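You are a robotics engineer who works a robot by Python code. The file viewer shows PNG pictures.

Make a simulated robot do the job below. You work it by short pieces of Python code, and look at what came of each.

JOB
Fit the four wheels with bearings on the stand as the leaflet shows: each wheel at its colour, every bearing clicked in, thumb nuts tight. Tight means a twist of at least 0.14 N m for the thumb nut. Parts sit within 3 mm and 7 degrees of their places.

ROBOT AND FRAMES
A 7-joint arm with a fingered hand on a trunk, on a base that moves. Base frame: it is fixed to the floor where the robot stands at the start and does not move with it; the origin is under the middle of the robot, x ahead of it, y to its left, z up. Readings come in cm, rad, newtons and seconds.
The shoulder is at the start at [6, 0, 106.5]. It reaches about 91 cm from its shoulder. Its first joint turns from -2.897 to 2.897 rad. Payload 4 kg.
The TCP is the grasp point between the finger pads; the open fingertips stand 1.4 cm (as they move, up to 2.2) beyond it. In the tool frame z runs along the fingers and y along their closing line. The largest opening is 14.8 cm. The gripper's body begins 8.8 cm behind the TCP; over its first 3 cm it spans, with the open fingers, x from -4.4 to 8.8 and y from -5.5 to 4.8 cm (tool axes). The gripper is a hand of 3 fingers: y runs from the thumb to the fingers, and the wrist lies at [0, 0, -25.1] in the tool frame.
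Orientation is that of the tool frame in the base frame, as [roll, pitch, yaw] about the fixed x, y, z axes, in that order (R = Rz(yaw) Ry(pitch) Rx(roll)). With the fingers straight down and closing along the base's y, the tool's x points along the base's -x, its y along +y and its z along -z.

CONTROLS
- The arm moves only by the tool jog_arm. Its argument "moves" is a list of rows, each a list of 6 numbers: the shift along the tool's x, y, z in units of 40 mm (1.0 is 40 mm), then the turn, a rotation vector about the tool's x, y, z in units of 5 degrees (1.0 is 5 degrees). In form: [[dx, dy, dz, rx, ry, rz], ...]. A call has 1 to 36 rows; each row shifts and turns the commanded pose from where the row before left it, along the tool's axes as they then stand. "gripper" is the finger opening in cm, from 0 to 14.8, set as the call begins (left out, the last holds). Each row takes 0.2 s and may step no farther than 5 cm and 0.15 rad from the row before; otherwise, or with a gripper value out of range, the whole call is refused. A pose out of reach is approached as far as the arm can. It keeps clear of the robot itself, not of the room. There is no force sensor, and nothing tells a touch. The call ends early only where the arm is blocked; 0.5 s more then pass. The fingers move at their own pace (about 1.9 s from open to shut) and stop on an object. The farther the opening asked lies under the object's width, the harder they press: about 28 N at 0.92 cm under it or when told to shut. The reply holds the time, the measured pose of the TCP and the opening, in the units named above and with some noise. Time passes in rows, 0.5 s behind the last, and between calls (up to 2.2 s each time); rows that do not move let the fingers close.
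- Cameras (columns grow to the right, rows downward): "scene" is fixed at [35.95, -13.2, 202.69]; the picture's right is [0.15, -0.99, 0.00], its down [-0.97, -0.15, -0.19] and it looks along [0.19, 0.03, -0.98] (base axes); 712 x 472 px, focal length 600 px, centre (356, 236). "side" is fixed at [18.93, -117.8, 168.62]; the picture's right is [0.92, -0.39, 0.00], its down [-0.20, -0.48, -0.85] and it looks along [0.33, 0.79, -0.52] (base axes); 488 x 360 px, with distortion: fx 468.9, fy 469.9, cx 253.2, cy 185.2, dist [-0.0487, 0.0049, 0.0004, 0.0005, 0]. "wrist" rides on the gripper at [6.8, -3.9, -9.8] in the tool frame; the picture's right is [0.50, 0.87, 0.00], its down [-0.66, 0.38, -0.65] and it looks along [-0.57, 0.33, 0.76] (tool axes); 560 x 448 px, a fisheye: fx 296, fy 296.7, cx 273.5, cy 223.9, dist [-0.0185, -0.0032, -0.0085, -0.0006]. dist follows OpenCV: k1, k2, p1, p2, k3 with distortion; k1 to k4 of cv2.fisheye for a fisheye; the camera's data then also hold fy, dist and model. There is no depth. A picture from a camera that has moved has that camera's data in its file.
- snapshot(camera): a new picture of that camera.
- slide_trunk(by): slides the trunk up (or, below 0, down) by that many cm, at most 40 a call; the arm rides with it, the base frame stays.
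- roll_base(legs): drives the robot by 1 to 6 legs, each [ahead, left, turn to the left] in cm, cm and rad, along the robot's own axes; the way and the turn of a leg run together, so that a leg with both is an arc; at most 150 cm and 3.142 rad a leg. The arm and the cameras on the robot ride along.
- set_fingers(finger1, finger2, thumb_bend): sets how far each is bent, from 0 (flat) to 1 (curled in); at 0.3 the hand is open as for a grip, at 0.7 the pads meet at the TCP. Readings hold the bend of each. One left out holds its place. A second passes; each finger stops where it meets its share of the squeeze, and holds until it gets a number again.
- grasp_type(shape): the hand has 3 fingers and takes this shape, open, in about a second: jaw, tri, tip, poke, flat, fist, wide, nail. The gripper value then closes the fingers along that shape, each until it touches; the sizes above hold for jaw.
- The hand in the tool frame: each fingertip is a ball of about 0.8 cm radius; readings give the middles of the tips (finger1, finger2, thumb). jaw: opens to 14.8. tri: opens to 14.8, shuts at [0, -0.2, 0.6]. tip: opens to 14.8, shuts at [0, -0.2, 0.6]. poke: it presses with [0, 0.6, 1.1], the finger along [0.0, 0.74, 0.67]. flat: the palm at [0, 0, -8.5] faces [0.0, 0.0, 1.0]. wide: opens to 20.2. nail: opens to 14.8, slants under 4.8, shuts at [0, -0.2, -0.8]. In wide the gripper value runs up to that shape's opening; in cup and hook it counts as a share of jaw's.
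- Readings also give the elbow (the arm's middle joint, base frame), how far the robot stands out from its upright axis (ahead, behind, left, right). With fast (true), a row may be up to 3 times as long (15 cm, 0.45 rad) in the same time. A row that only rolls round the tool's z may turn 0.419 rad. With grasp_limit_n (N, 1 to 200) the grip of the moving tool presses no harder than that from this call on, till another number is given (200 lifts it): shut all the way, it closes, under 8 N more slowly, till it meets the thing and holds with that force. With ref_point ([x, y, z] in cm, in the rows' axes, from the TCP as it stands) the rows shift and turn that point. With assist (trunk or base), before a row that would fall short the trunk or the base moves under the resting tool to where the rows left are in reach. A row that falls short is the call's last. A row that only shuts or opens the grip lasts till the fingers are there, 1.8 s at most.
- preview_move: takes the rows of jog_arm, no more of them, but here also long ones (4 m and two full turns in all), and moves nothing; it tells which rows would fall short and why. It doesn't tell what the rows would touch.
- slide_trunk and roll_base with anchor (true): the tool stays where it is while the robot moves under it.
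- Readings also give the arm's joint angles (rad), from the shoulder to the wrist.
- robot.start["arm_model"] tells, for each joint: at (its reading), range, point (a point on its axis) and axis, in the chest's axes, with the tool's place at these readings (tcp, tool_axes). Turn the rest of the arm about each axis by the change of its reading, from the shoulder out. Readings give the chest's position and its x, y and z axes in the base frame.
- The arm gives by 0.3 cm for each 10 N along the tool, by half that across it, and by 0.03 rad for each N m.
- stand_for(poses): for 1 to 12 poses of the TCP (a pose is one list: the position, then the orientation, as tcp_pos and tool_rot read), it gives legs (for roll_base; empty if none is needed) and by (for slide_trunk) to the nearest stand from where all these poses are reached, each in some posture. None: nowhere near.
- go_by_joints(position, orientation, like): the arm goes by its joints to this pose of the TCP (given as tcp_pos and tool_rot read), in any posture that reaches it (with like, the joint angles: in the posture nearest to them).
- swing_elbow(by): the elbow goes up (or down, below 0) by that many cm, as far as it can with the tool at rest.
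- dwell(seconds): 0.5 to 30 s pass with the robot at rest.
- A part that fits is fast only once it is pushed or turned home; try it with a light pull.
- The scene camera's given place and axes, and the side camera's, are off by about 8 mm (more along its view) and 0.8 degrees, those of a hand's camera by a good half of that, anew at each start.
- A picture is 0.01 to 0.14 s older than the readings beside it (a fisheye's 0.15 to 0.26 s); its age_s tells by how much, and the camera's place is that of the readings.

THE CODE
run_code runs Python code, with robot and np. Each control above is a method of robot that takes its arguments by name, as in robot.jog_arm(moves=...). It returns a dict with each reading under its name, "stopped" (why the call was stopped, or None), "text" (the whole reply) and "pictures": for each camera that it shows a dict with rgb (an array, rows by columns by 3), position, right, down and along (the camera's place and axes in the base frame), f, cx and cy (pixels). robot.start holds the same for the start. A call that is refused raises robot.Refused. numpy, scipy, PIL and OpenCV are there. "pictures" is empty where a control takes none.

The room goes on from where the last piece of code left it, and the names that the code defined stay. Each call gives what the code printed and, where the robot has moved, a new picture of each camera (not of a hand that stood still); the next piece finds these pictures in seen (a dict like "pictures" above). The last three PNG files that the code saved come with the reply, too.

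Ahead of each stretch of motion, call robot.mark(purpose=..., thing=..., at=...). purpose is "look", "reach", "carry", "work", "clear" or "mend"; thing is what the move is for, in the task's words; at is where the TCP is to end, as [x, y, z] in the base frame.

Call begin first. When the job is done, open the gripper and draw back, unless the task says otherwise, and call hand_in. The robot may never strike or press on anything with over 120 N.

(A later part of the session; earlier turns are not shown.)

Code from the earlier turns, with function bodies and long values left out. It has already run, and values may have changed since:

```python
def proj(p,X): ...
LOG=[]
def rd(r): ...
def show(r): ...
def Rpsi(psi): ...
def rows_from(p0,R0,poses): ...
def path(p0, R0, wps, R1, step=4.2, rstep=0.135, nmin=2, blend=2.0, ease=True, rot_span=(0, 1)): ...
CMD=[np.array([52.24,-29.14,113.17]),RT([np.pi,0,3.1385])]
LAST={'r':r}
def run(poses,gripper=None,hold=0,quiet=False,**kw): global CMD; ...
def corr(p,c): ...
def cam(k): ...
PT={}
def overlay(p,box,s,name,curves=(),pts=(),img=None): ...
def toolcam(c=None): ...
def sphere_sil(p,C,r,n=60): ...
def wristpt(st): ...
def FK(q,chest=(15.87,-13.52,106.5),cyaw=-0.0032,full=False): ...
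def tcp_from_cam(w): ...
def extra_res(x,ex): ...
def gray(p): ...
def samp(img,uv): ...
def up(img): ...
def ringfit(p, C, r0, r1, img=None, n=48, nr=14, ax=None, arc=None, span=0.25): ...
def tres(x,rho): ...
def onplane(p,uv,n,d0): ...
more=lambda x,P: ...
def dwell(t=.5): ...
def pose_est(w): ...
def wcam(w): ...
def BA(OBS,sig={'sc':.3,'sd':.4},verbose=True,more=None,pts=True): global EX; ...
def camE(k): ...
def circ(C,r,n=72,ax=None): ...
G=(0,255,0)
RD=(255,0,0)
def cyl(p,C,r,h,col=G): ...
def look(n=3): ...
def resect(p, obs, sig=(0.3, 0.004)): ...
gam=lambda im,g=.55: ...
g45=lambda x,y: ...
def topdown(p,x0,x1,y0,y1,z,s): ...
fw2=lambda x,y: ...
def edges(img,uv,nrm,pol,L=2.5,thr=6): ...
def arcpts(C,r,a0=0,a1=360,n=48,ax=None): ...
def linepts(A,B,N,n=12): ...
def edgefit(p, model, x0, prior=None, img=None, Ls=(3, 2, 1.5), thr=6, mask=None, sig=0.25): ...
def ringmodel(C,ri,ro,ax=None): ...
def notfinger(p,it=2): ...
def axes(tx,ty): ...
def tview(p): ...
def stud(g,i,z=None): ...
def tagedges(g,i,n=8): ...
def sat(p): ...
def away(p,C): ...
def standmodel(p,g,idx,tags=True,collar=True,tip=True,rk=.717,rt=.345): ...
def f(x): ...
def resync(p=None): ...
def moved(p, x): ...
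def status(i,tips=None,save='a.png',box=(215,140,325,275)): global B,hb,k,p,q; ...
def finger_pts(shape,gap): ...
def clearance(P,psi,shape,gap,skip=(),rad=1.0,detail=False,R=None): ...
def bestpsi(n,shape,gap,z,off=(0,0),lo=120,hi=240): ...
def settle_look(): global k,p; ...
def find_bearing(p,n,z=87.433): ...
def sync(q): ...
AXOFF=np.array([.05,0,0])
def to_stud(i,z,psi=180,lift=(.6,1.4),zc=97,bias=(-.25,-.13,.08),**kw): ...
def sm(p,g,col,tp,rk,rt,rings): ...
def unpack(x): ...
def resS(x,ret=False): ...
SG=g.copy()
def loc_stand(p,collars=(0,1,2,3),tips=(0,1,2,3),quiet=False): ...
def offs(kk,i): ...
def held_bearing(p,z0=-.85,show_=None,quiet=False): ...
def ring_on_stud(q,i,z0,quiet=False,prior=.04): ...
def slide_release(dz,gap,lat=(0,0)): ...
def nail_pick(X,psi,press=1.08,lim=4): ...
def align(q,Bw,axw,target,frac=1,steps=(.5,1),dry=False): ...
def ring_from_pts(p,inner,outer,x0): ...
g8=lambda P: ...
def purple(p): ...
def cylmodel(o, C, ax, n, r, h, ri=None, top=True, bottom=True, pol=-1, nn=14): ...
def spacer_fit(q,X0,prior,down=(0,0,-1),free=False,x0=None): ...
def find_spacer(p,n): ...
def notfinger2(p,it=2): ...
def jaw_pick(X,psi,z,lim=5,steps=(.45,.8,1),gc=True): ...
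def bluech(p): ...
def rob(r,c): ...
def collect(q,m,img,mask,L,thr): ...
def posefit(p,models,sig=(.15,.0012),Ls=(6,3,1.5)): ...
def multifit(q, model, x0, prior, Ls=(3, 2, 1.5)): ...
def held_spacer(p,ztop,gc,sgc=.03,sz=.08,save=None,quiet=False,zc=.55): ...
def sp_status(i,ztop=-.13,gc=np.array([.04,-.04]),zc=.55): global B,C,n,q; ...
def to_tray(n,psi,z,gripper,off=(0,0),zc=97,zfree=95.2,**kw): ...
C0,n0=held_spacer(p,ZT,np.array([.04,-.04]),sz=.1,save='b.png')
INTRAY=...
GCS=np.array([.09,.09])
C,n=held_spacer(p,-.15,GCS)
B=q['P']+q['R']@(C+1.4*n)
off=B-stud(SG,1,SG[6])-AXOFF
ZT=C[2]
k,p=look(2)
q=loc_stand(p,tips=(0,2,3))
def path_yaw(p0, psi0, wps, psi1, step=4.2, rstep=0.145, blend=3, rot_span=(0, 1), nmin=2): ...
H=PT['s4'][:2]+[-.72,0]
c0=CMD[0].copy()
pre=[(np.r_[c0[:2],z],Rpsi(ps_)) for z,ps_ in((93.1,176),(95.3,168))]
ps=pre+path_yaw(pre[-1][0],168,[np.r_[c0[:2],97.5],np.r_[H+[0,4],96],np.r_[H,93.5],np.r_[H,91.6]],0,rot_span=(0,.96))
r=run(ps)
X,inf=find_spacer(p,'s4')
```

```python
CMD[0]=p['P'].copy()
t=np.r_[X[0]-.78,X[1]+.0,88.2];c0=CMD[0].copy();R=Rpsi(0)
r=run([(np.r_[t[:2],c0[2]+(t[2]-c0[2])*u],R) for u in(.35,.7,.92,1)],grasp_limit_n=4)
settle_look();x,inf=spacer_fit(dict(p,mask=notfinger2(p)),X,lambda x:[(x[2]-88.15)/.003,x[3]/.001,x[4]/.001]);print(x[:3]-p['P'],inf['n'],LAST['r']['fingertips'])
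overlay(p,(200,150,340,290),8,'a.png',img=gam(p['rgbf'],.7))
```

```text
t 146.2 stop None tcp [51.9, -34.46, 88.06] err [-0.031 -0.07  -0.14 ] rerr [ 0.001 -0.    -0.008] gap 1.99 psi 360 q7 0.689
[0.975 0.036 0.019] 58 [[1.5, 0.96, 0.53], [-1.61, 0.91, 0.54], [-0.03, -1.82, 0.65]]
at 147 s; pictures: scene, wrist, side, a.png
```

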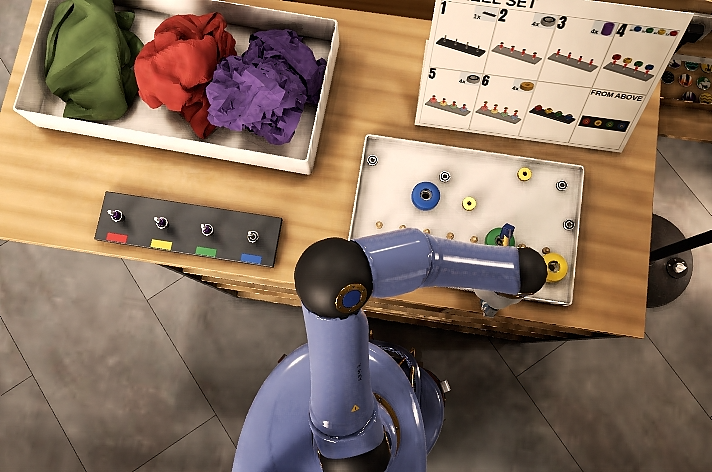

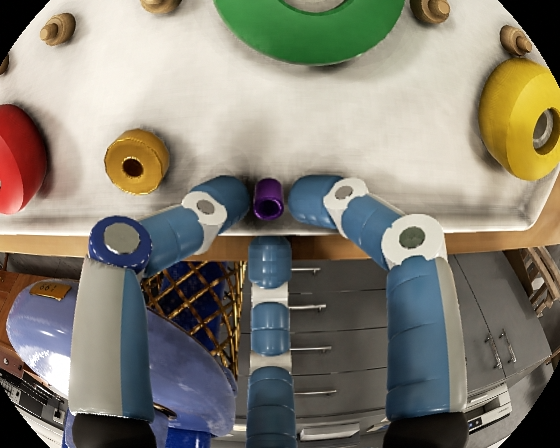

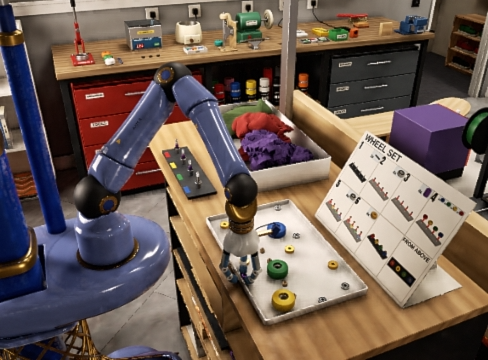

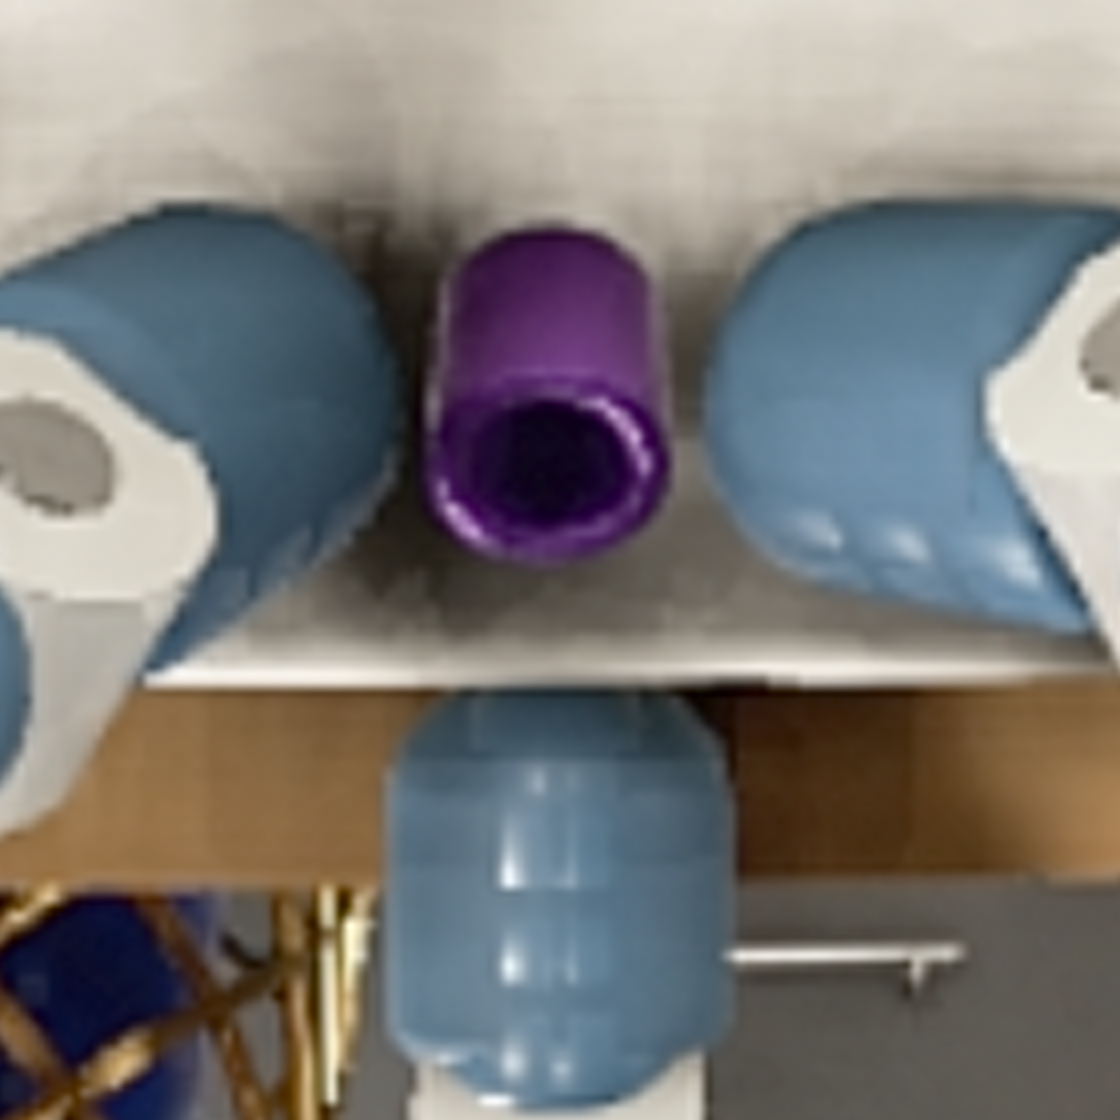

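```python
r=run([(CMD[0]+[.14,.02,0],CMD[1])])
r=robot.set_fingers(finger1=.68,thumb_bend=.68);d=rd(r);d['cmd']=(CMD[0].copy(),CMD[1].copy());LOG.append(d);show(r)
settle_look();print(LAST['r']['fingertips'],LAST['r']['bend'],p['P'])
GC2=np.array([.866,-.5])*.82
C0,n0=held_spacer(p,p['P'][2]-88.15,GC2,sgc=.15,sz=.08,save='b.png')
overlay(p,(200,150,340,290),8,'a.png',img=gam(p['rgbf'],.7))
```

```text
t 147.3 stop None tcp [52.02, -34.47, 88.21] err [-0.051 -0.1    0.01 ] rerr [-0.    -0.002 -0.008] gap 1.99 psi 360 q7 0.693
stopped None t 148.6 tcp [52.02, -34.46, 88.22] rot [-3.141, -0.002, -0.532] gap 1.06 bend [0.66, 0.64, 0.68]
   tips [[1.38, 0.82, 0.56], [-1.61, 0.91, 0.54], [-0.07, -1.25, 0.72]] q [-0.389, 0.723, -1.241, 2.175, 0.904, 0.925, 0.693] chest [15.89, -13.56, 106.47]
[[1.32, 0.76, 0.78], [-1.61, 0.91, 0.54], [0.02, -1.09, 0.56]] [0.65, 0.64, 0.68] [ 51.936 -34.389  88.205]
spacer top [ 0.672 -0.239  0.044] tilt [-0.034 -0.028] radii [ 0.386 -0.043] sd [0.044 0.026 0.065 0.016 0.013] [40, 27, 9] bottom [ 0.633 -0.192  1.443]
at 149 s; pictures: scene, wrist, side, b.png, a.png
```

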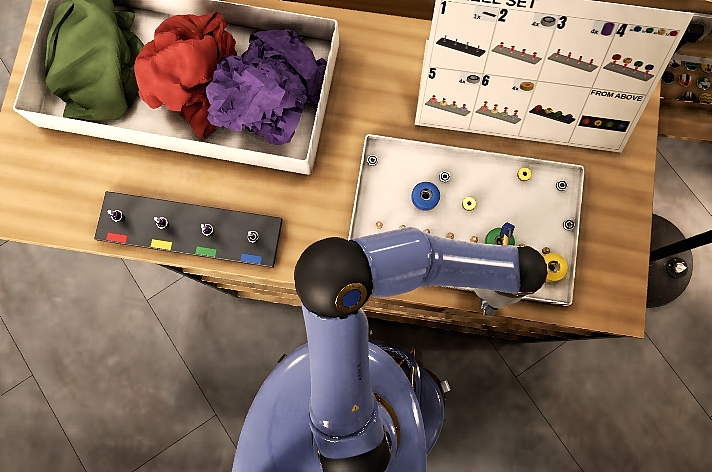

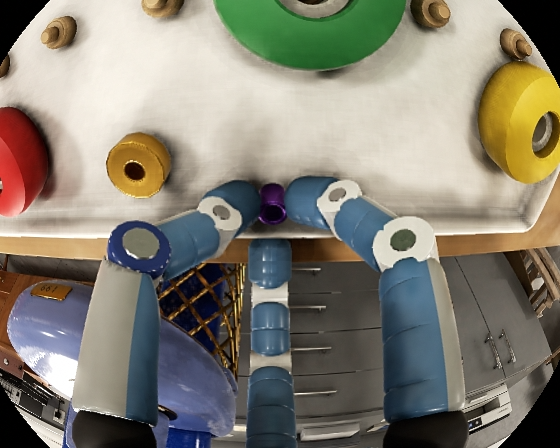

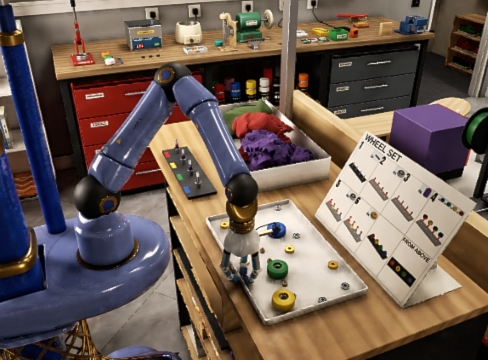

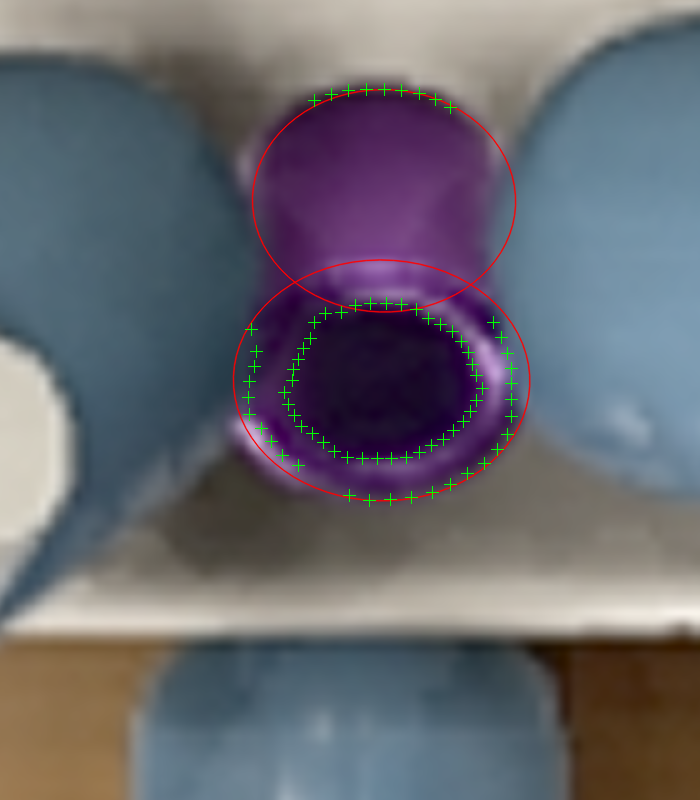

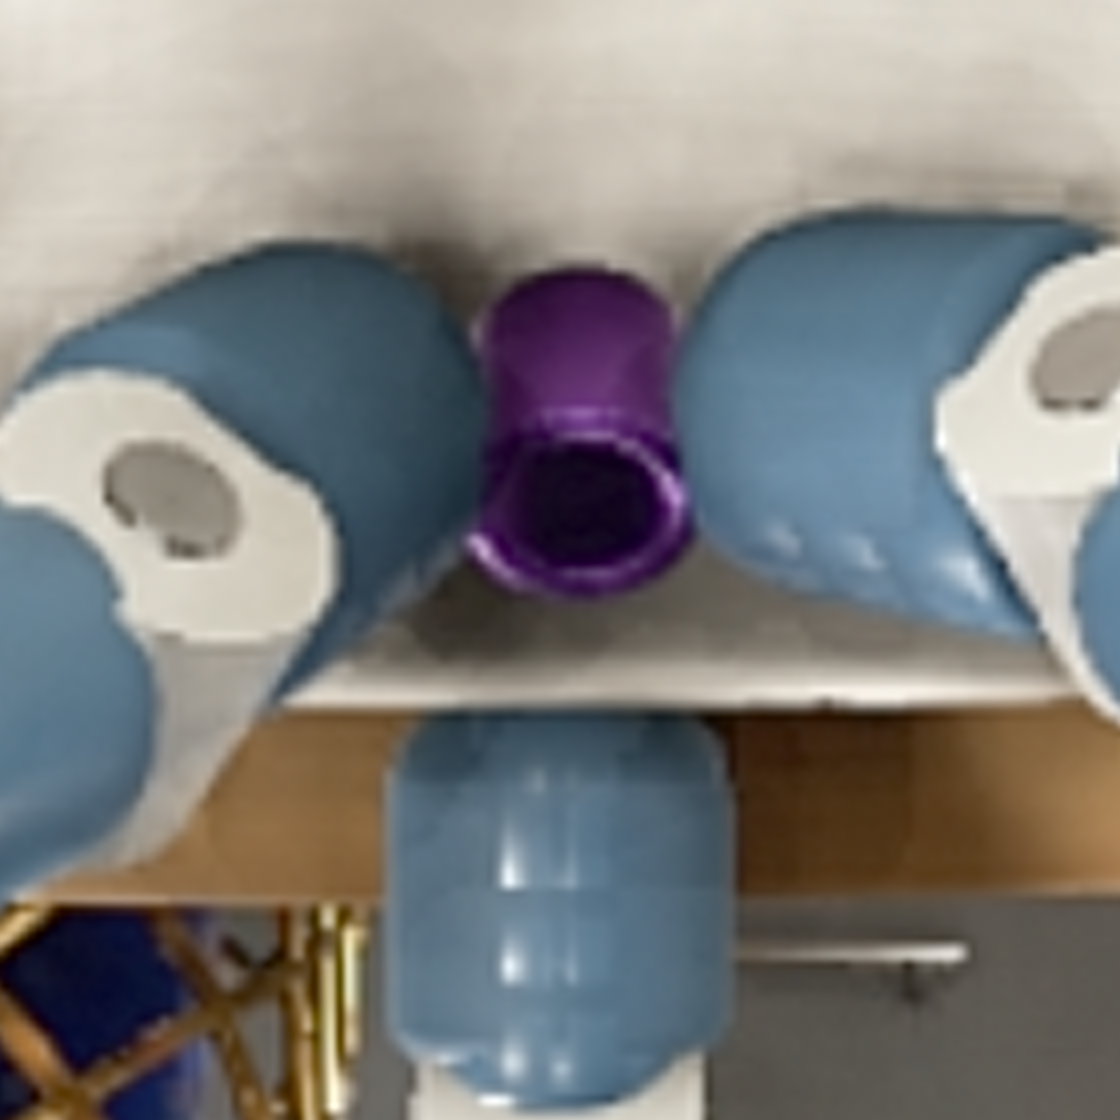

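```python
robot.mark(purpose='carry',thing='fourth spacer',at=list(stud(SG,0,91.4)))
c0=CMD[0].copy()
r=run([(c0+[0,0,z],CMD[1]) for z in(.5,1.3,2.2,3.2)]);show(r)
k,p=look(2)
C,n=held_spacer(p,C0[2],C0[:2],sgc=.1,sz=.06,save='a.png')
```

```text
t 150.3 stop None tcp [51.85, -34.45, 91.29] err [-0.221 -0.08  -0.11 ] rerr [-0.    -0.002 -0.008] gap 0.89 psi 360 q7 0.735
stopped None t 150.3 tcp [51.85, -34.45, 91.29] rot [-3.141, -0.002, -0.532] gap 0.89 bend [0.65, 0.64, 0.68]
   tips [[1.55, 0.81, 0.7], [-1.61, 0.91, 0.54], [0.02, -1.09, 0.56]] q [-0.456, 0.691, -1.344, 2.152, 0.834, 0.997, 0.735] chest [15.9, -13.58, 106.45]
spacer top [ 0.755 -0.207  0.032] tilt [-0.036 -0.074] radii [0.439 0.017] sd [0.035 0.021 0.051 0.015 0.013] [31, 18, 9] bottom [ 0.652 -0.157  1.427]
at 150 s; pictures: scene, wrist, side, a.png
```

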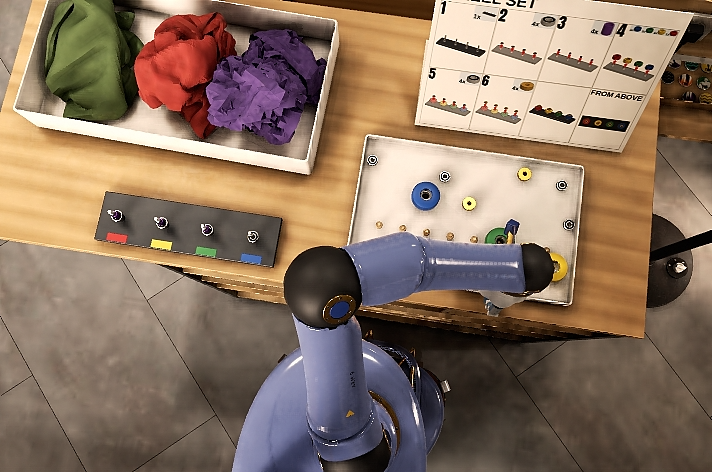

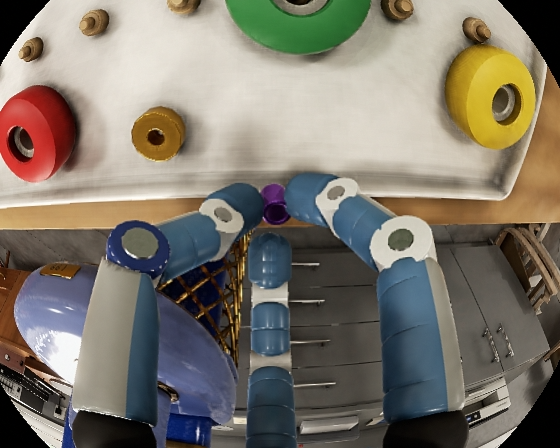

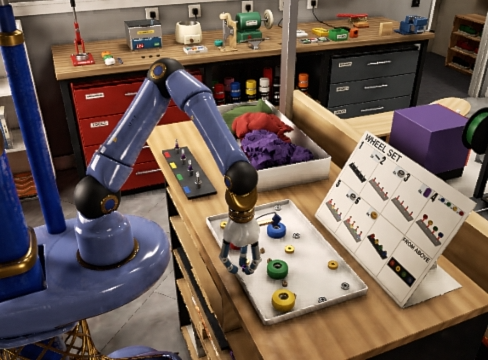

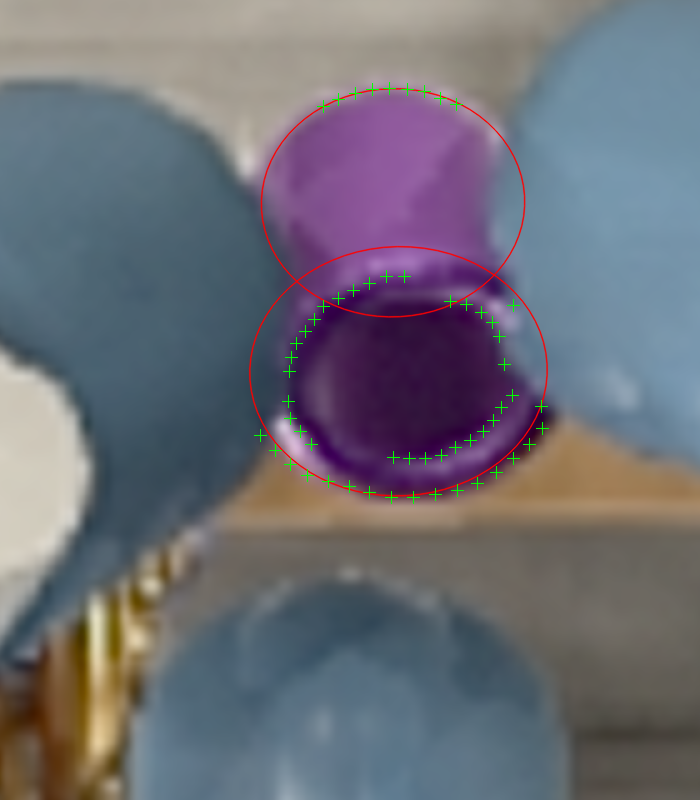

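```python
INTRAY-={'s4'}
T0=stud(SG,0,95.5)+AXOFF-Rpsi(180)@np.array([.68,-.18,0])+[-.05,0,0]
c0=CMD[0].copy()
ps=path_yaw(c0,0,[c0+[1.5,1,4.5],[56,-8,97.5],np.r_[T0[:2],98],T0],180,rot_span=(0,.93))
print(len(ps));r=run(ps);show(r)
settle_look();q=loc_stand(p,tips=(1,2,3))
C,n=held_spacer(p,C0[2],np.array([.72,-.2]),sgc=.08,sz=.06,save='a.png')
B=q['P']+q['R']@(C+1.4*n);print('P',q['P'],'bottom off',B-stud(SG,0,SG[6])-AXOFF,'axis',q['R']@n)
overlay(p,(215,140,325,275),8,'b.png',img=gam(p['rgbf'],.7))
```

```text
25
t 155.6 stop None tcp [55.5, 11.08, 95.76] err [ 0.16  -0.278  0.26 ] rerr [ 0.     0.002 -0.006] gap 0.88 psi 180 q7 -0.726
stopped None t 155.6 tcp [55.5, 11.08, 95.76] rot [-3.141, -0.002, 2.612] gap 0.88 bend [0.65, 0.64, 0.68]
   tips [[1.55, 0.81, 0.7], [-1.61, 0.91, 0.54], [0.02, -1.09, 0.56]] q [-1.297, 0.419, -0.812, 1.908, 0.368, 0.97, -0.726] chest [15.89, -13.56, 106.48]
pose fix [ 0.047  0.117 -0.084 -0.    -0.001  0.   ] sd [0.011 0.01  0.018] n 172 rms 0.15
spacer top [ 0.757 -0.111  0.051] tilt [ 0.035 -0.08 ] radii [ 0.403 -0.003] sd [0.033 0.02  0.049 0.014 0.012] [38, 25, 9] bottom [ 0.645 -0.16   1.446]
P [55.605 11.26  95.644] bottom off [ 0.256 -0.091  0.711] axis [ 0.051 -0.068 -0.996]
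at 156 s; pictures: scene, wrist, side, a.png, b.png
```

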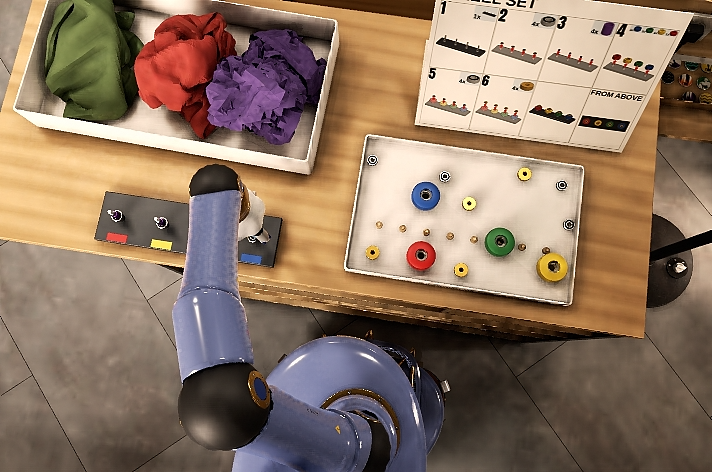

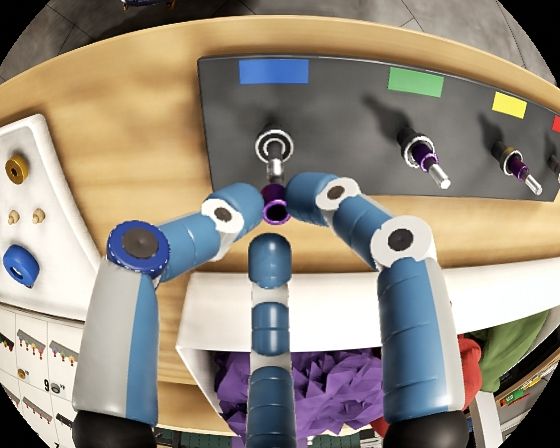

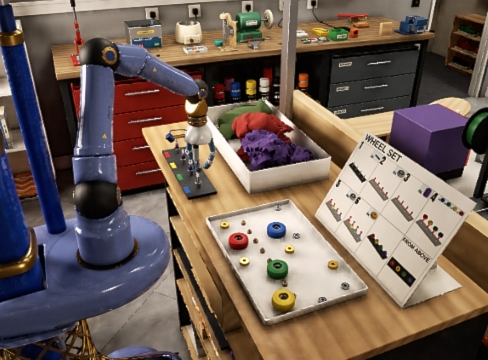

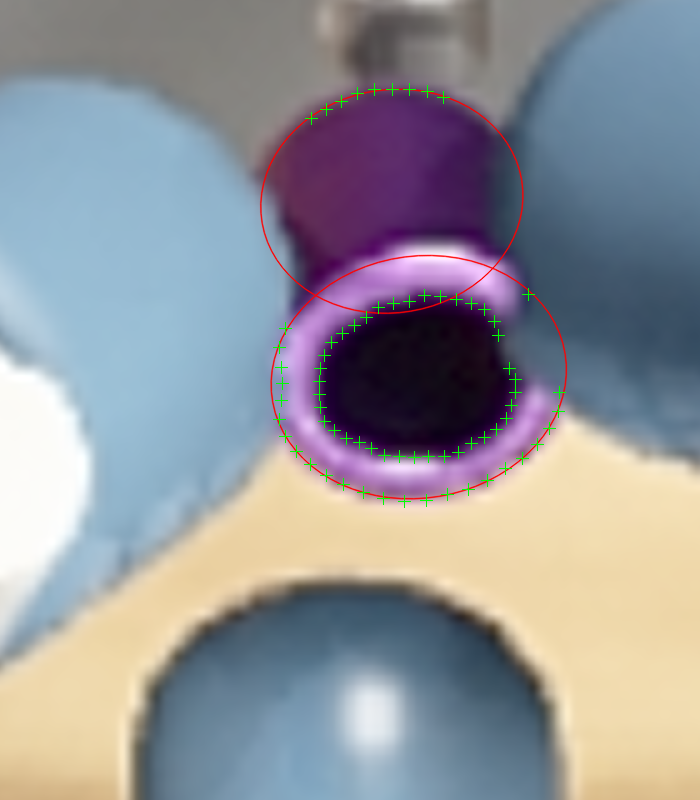

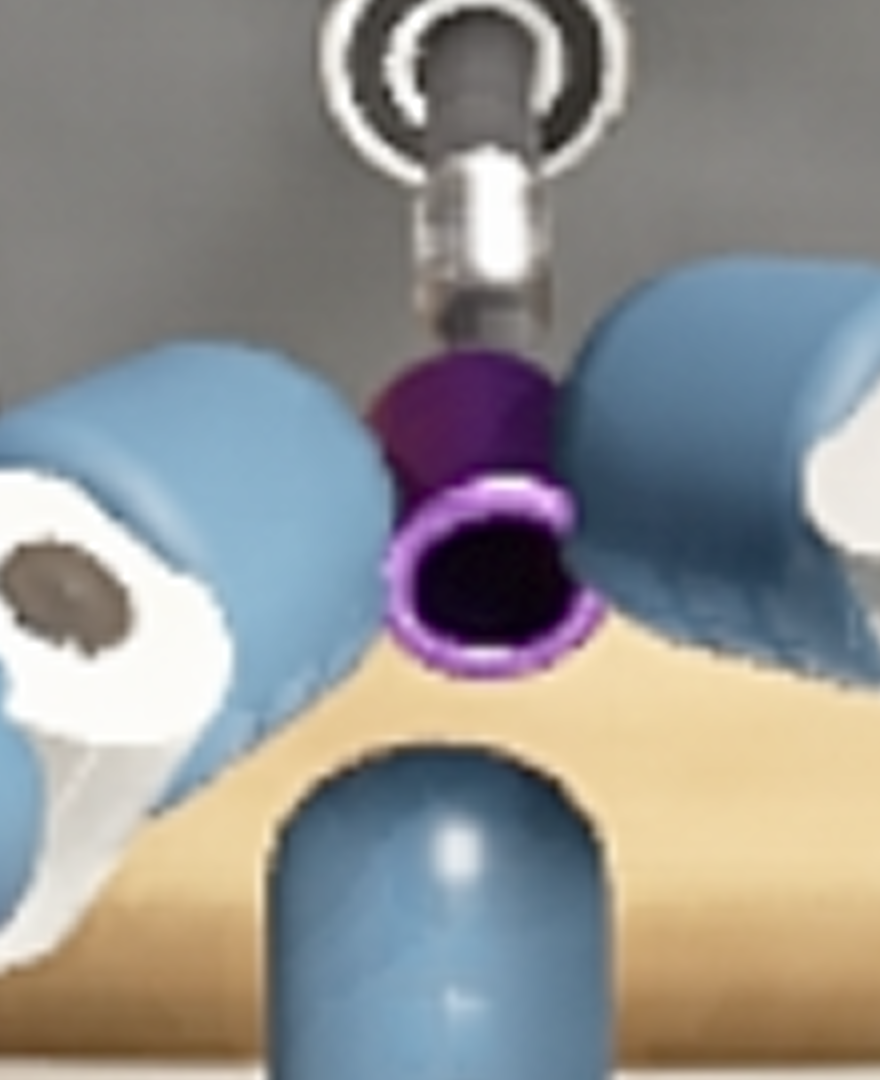

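```python
import inspect
CMD[0]=q['P'].copy()
tgt=stud(SG,0,SG[6])+AXOFF+[0,0,.22]
robot.mark(purpose='carry',thing='purple spacer',at=[float(v) for v in stud(SG,0,91.3)])
r=align(q,B,q['R']@n,tgt,frac=.6)
sp_status(0,ztop=.05,gc=np.array([.72,-.18]))
```

```text
t 156.9 stop None tcp [55.43, 11.37, 95.16] err [0.038 0.078 0.036] rerr [ 0.002  0.004 -0.011] gap 0.88 psi 180 q7 -0.78
pose fix [ 0.03   0.084 -0.053  0.    -0.001  0.   ] sd [0.01  0.01  0.018] n 178 rms 0.18
spacer top [ 0.772 -0.12   0.027] tilt [ 0.044 -0.089] radii [ 0.402 -0.006] sd [0.025 0.016 0.037 0.014 0.012] [39, 24, 9] bottom [ 0.648 -0.181  1.42 ]
P [55.458 11.447 95.088] P-CMD [ 0.065  0.155 -0.036] bottom off [0.052 0.136 0.21 ] axis [ 0.022 -0.041 -0.999]
at 157 s; pictures: scene, wrist, side, a.png
```

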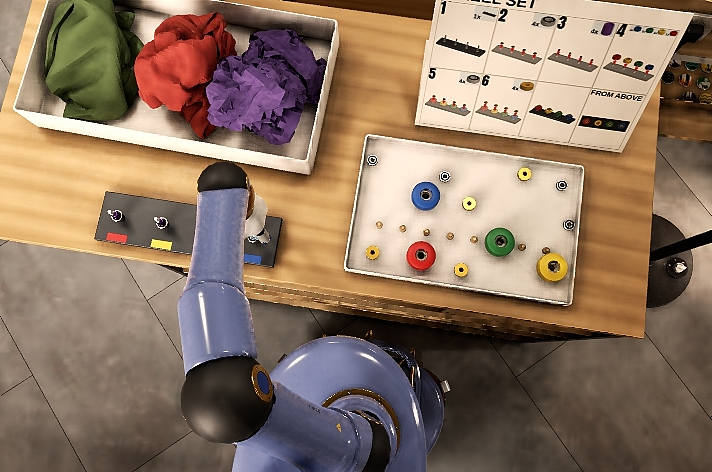

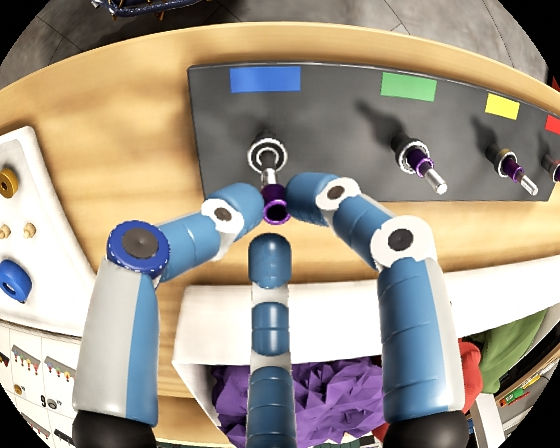

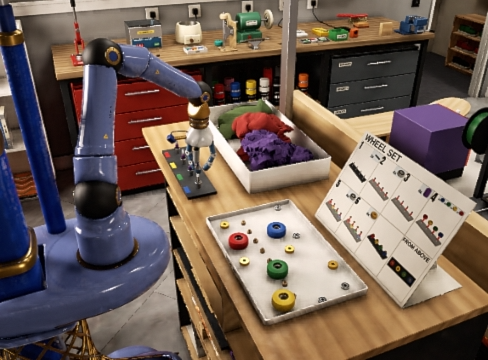

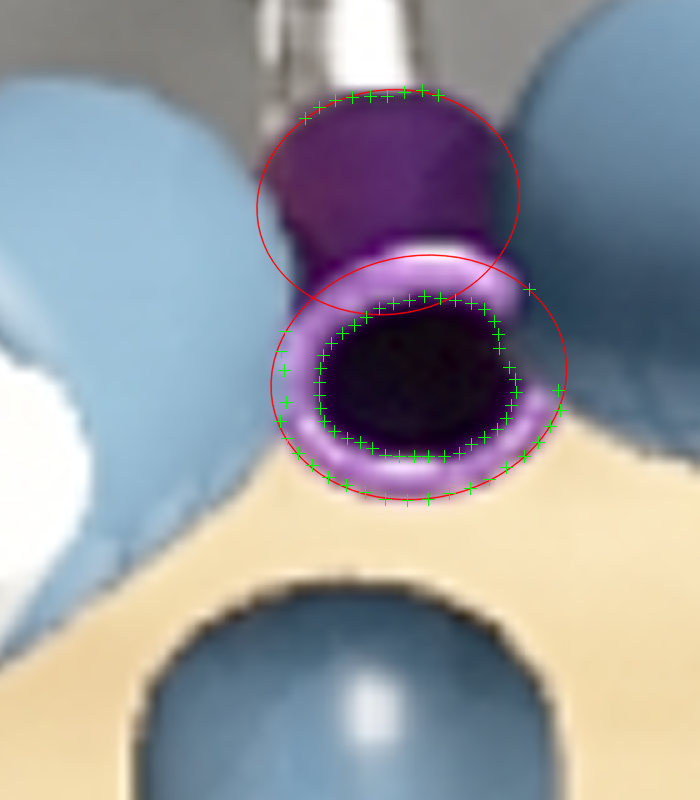

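```python
run([(CMD[0]+[-.05,-.125,-.1],CMD[1])])
sp_status(0,ztop=.04,gc=np.array([.72,-.18]))
```

```text
t 157.8 stop None tcp [55.27, 11.14, 94.99] err [-0.072 -0.027 -0.034] rerr [-0.001  0.002 -0.009] gap 0.88 psi 180 q7 -0.784
pose fix [ 0.047  0.08  -0.012 -0.    -0.001  0.001] sd [0.01  0.01  0.018] n 177 rms 0.17
spacer top [ 0.774 -0.125  0.022] tilt [ 0.043 -0.093] radii [ 0.399 -0.006] sd [0.025 0.016 0.037 0.014 0.013] [40, 23, 9] bottom [ 0.643 -0.185  1.415]
P [55.288 11.232 94.968] P-CMD [-0.054  0.065 -0.056] bottom off [-0.114 -0.085  0.094] axis [ 0.027 -0.043 -0.999]
at 158 s; pictures: scene, wrist, side, a.png
```

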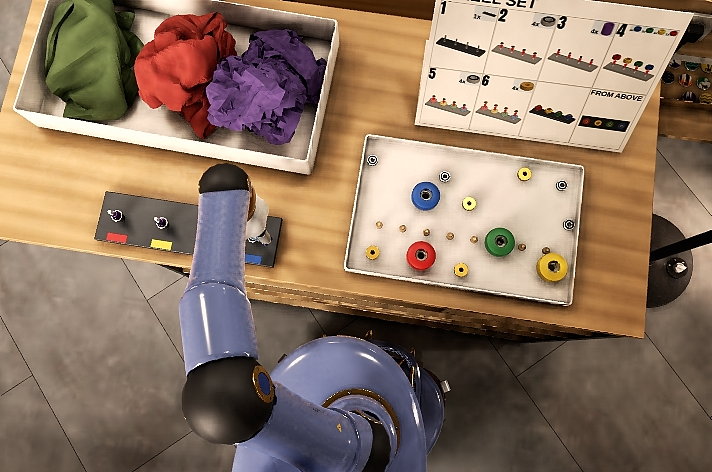

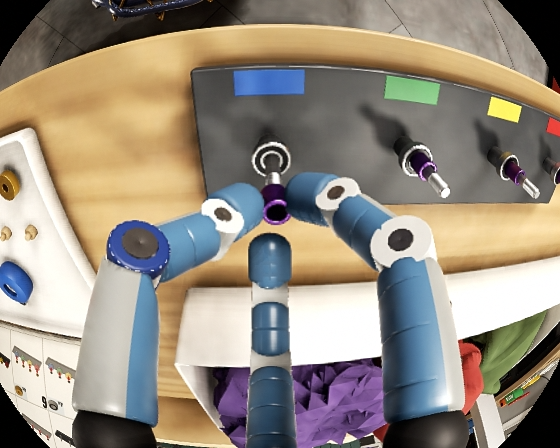

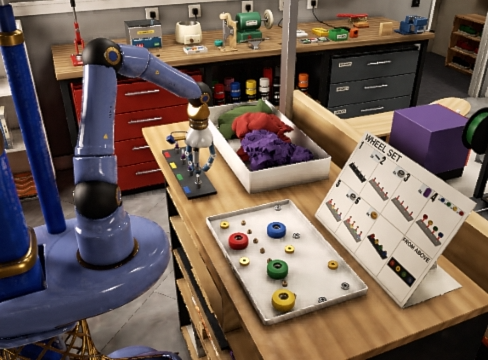

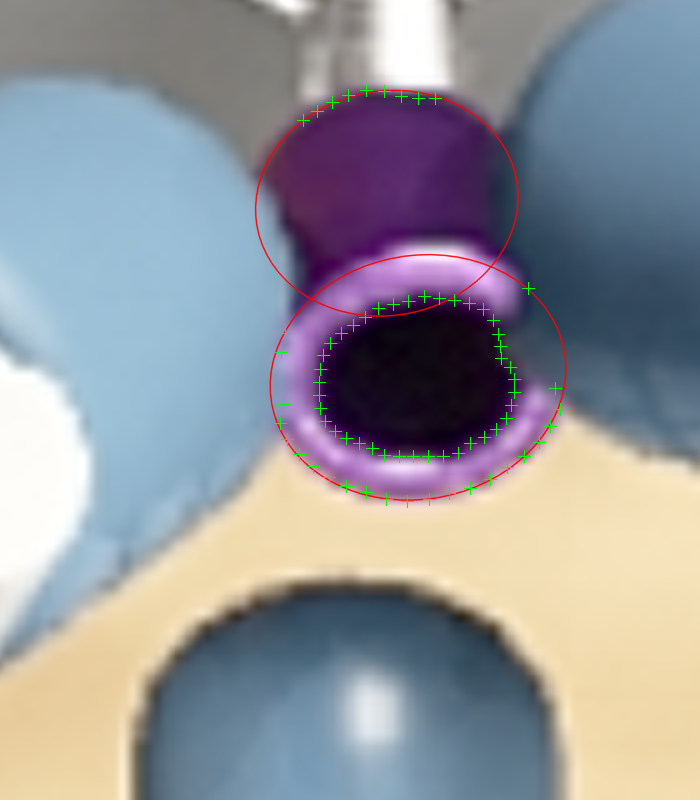

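```python
c0=CMD[0]+[.085,.08,0]
run([(c0,CMD[1]),(c0-[0,0,.25],CMD[1]),(c0-[0,0,.55],CMD[1]),(c0-[0,0,.8],CMD[1])])
sp_status(0,ztop=.04,gc=np.array([.72,-.18]))
```

```text
t 159.4 stop None tcp [55.45, 11.2, 94.31] err [ 0.023 -0.047  0.086] rerr [-0.002  0.002 -0.008] gap 0.88 psi 180 q7 -0.792
pose fix [-0.032  0.108 -0.019 -0.    -0.001  0.002] sd [0.01  0.009 0.017] n 172 rms 0.17
spacer top [ 0.786 -0.129  0.016] tilt [ 0.042 -0.109] radii [ 0.4   -0.004] sd [0.026 0.016 0.038 0.014 0.013] [39, 24, 9] bottom [ 0.634 -0.188  1.406]
P [55.368 11.353 94.197] P-CMD [-0.059  0.106 -0.027] bottom off [-0.029  0.028 -0.667] axis [ 0.04  -0.051 -0.998]
at 160 s; pictures: scene, wrist, side, a.png
```

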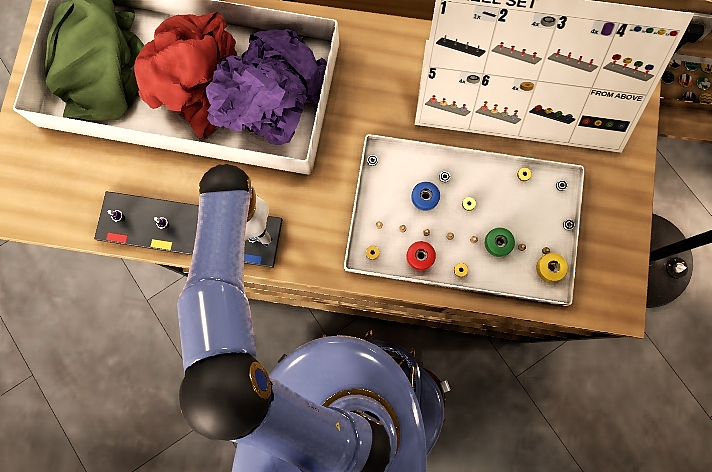

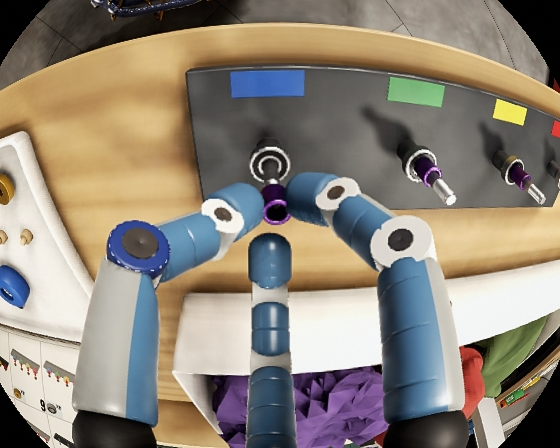

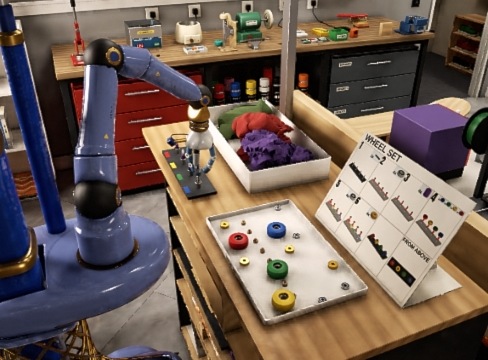

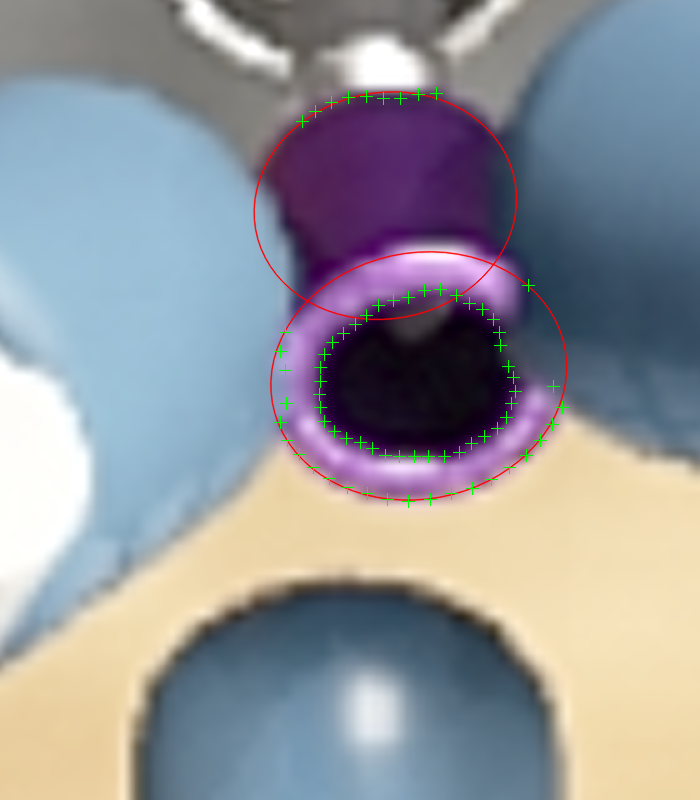

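```python
r=slide_release(2.72,3.0,lat=(.02,-.03))
print(r['fingertips'])
settle_look()
overlay(p,(200,120,350,290),5,'a.png',img=gam(p['rgbf'],.7))
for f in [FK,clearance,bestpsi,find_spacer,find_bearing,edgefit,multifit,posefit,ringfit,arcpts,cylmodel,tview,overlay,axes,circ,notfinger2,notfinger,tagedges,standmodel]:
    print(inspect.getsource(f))
```

```text
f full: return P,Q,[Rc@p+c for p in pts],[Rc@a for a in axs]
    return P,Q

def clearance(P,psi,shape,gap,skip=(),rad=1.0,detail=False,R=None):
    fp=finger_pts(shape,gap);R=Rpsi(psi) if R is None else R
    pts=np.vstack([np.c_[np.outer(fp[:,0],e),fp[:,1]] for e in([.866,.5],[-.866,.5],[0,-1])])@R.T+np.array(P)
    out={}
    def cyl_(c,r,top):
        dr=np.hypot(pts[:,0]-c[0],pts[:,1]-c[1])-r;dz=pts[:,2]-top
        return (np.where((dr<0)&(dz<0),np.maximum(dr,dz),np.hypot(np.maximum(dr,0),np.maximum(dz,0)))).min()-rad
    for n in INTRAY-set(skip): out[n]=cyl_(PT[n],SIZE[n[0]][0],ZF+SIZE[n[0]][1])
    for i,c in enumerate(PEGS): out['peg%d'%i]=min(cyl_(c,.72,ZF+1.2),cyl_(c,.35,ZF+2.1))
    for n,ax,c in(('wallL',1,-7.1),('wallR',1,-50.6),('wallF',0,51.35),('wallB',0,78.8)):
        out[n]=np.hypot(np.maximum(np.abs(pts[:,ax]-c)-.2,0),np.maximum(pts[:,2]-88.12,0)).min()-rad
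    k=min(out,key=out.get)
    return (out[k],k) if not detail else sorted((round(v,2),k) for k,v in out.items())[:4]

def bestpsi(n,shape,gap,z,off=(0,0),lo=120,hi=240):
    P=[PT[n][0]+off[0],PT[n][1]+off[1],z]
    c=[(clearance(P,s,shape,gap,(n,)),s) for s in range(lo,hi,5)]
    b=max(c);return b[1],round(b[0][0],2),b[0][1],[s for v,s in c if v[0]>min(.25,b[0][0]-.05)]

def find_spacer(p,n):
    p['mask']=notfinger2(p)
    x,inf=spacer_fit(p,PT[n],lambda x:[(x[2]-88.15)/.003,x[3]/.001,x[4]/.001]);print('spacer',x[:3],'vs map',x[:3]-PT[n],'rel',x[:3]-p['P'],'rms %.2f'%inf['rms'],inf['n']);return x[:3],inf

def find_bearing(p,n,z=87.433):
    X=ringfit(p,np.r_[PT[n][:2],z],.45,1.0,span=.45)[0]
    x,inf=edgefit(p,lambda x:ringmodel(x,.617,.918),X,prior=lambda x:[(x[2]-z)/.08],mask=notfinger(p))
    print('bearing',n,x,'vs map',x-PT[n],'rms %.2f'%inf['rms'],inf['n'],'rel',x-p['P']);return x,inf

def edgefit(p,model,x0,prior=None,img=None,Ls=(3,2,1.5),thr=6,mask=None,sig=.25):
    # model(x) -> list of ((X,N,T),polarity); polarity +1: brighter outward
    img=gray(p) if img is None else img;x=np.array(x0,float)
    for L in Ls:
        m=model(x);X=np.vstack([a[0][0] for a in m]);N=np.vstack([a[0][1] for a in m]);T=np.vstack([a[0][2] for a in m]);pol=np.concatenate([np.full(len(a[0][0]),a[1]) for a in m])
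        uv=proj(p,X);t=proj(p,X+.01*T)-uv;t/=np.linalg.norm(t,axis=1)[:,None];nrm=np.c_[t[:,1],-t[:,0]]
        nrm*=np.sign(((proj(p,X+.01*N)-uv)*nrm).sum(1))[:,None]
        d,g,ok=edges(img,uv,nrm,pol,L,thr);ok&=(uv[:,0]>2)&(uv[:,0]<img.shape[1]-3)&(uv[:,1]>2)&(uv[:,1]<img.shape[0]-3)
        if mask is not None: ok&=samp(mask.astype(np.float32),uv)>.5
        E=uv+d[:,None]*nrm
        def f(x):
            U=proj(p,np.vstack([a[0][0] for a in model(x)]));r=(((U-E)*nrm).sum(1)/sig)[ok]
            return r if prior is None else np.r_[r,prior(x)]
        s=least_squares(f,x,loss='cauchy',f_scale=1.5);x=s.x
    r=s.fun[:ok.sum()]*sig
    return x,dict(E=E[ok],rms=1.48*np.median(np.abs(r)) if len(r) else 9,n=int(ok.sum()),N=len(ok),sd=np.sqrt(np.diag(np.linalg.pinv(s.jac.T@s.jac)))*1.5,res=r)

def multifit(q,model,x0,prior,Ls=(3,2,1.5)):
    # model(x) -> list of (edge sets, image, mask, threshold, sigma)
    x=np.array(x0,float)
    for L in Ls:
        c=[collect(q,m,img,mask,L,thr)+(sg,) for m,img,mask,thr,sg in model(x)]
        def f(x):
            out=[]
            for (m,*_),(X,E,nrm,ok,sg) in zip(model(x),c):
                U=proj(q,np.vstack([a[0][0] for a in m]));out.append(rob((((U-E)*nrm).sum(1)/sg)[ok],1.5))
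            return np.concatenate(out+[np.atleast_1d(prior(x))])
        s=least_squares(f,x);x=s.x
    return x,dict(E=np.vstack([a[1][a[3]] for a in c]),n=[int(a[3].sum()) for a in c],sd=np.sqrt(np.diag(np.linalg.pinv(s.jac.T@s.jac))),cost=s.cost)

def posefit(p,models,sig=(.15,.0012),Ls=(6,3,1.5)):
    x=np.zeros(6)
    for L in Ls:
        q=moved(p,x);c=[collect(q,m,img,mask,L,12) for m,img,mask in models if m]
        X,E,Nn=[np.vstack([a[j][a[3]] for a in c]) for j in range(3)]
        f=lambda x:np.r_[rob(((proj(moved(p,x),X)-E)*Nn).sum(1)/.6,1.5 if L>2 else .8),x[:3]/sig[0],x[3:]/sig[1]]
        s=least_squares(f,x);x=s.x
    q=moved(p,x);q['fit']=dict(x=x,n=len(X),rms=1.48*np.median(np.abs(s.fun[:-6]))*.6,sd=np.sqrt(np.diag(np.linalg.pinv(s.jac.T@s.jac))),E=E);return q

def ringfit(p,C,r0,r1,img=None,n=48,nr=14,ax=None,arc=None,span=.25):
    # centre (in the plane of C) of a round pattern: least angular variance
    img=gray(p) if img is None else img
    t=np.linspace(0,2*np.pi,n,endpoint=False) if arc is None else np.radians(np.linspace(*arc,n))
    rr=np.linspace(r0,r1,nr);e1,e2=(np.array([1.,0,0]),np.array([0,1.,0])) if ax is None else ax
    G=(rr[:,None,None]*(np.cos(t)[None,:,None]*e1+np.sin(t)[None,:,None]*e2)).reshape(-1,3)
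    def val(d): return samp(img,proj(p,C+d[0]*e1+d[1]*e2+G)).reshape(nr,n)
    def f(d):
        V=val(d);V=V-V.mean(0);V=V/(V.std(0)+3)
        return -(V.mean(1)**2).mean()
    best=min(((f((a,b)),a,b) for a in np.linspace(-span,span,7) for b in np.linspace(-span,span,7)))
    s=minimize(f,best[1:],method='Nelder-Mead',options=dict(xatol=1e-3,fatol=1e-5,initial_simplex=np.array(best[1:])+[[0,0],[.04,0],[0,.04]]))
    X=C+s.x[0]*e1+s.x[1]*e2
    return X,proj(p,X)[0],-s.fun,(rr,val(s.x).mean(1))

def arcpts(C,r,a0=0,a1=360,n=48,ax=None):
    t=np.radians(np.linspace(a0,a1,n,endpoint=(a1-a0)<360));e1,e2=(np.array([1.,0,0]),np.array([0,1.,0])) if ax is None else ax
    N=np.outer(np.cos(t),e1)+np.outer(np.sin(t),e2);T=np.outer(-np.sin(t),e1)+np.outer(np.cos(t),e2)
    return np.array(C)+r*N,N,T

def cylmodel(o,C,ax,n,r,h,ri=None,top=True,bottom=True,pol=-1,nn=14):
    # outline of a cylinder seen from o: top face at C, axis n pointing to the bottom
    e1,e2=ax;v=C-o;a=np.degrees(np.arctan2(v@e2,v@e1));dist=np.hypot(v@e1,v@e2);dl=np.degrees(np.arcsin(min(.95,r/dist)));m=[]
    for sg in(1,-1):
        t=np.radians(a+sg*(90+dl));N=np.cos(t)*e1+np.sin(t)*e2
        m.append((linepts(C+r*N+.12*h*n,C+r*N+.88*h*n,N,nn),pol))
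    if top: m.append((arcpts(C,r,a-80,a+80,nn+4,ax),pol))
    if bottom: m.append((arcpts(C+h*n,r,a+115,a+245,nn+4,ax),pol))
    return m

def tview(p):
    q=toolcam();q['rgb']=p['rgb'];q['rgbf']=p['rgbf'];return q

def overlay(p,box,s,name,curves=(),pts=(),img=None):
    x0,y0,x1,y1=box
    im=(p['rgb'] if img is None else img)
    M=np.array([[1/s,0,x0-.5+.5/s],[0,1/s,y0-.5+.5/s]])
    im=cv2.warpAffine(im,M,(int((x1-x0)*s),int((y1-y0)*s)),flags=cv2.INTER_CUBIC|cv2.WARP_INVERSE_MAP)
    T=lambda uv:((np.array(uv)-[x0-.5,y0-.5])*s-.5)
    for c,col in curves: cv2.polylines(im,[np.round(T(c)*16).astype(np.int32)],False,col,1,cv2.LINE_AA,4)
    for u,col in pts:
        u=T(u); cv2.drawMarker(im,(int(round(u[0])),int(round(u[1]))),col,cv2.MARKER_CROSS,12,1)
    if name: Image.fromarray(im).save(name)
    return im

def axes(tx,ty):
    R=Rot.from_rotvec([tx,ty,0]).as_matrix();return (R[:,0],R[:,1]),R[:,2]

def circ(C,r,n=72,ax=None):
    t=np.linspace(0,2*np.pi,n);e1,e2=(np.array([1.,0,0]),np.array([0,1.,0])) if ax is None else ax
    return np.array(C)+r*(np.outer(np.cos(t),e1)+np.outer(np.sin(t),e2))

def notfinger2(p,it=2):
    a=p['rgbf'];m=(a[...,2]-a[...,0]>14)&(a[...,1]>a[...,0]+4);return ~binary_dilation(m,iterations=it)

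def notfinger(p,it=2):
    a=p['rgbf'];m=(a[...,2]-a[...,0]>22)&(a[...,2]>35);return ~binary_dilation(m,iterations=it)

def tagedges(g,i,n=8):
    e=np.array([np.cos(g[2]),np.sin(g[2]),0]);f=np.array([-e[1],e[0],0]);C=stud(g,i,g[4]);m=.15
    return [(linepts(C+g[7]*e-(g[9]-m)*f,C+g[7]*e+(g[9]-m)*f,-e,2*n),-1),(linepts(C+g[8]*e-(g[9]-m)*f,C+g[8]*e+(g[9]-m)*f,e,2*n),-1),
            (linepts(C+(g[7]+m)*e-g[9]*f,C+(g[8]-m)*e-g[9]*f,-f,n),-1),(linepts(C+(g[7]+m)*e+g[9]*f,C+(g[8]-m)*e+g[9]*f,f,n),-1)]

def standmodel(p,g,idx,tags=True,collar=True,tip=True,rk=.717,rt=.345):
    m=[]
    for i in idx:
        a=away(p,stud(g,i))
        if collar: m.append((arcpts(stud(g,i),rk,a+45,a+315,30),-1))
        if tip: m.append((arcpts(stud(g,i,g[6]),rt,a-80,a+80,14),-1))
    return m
at 163 s; pictures: scene, wrist, side, a.png
```

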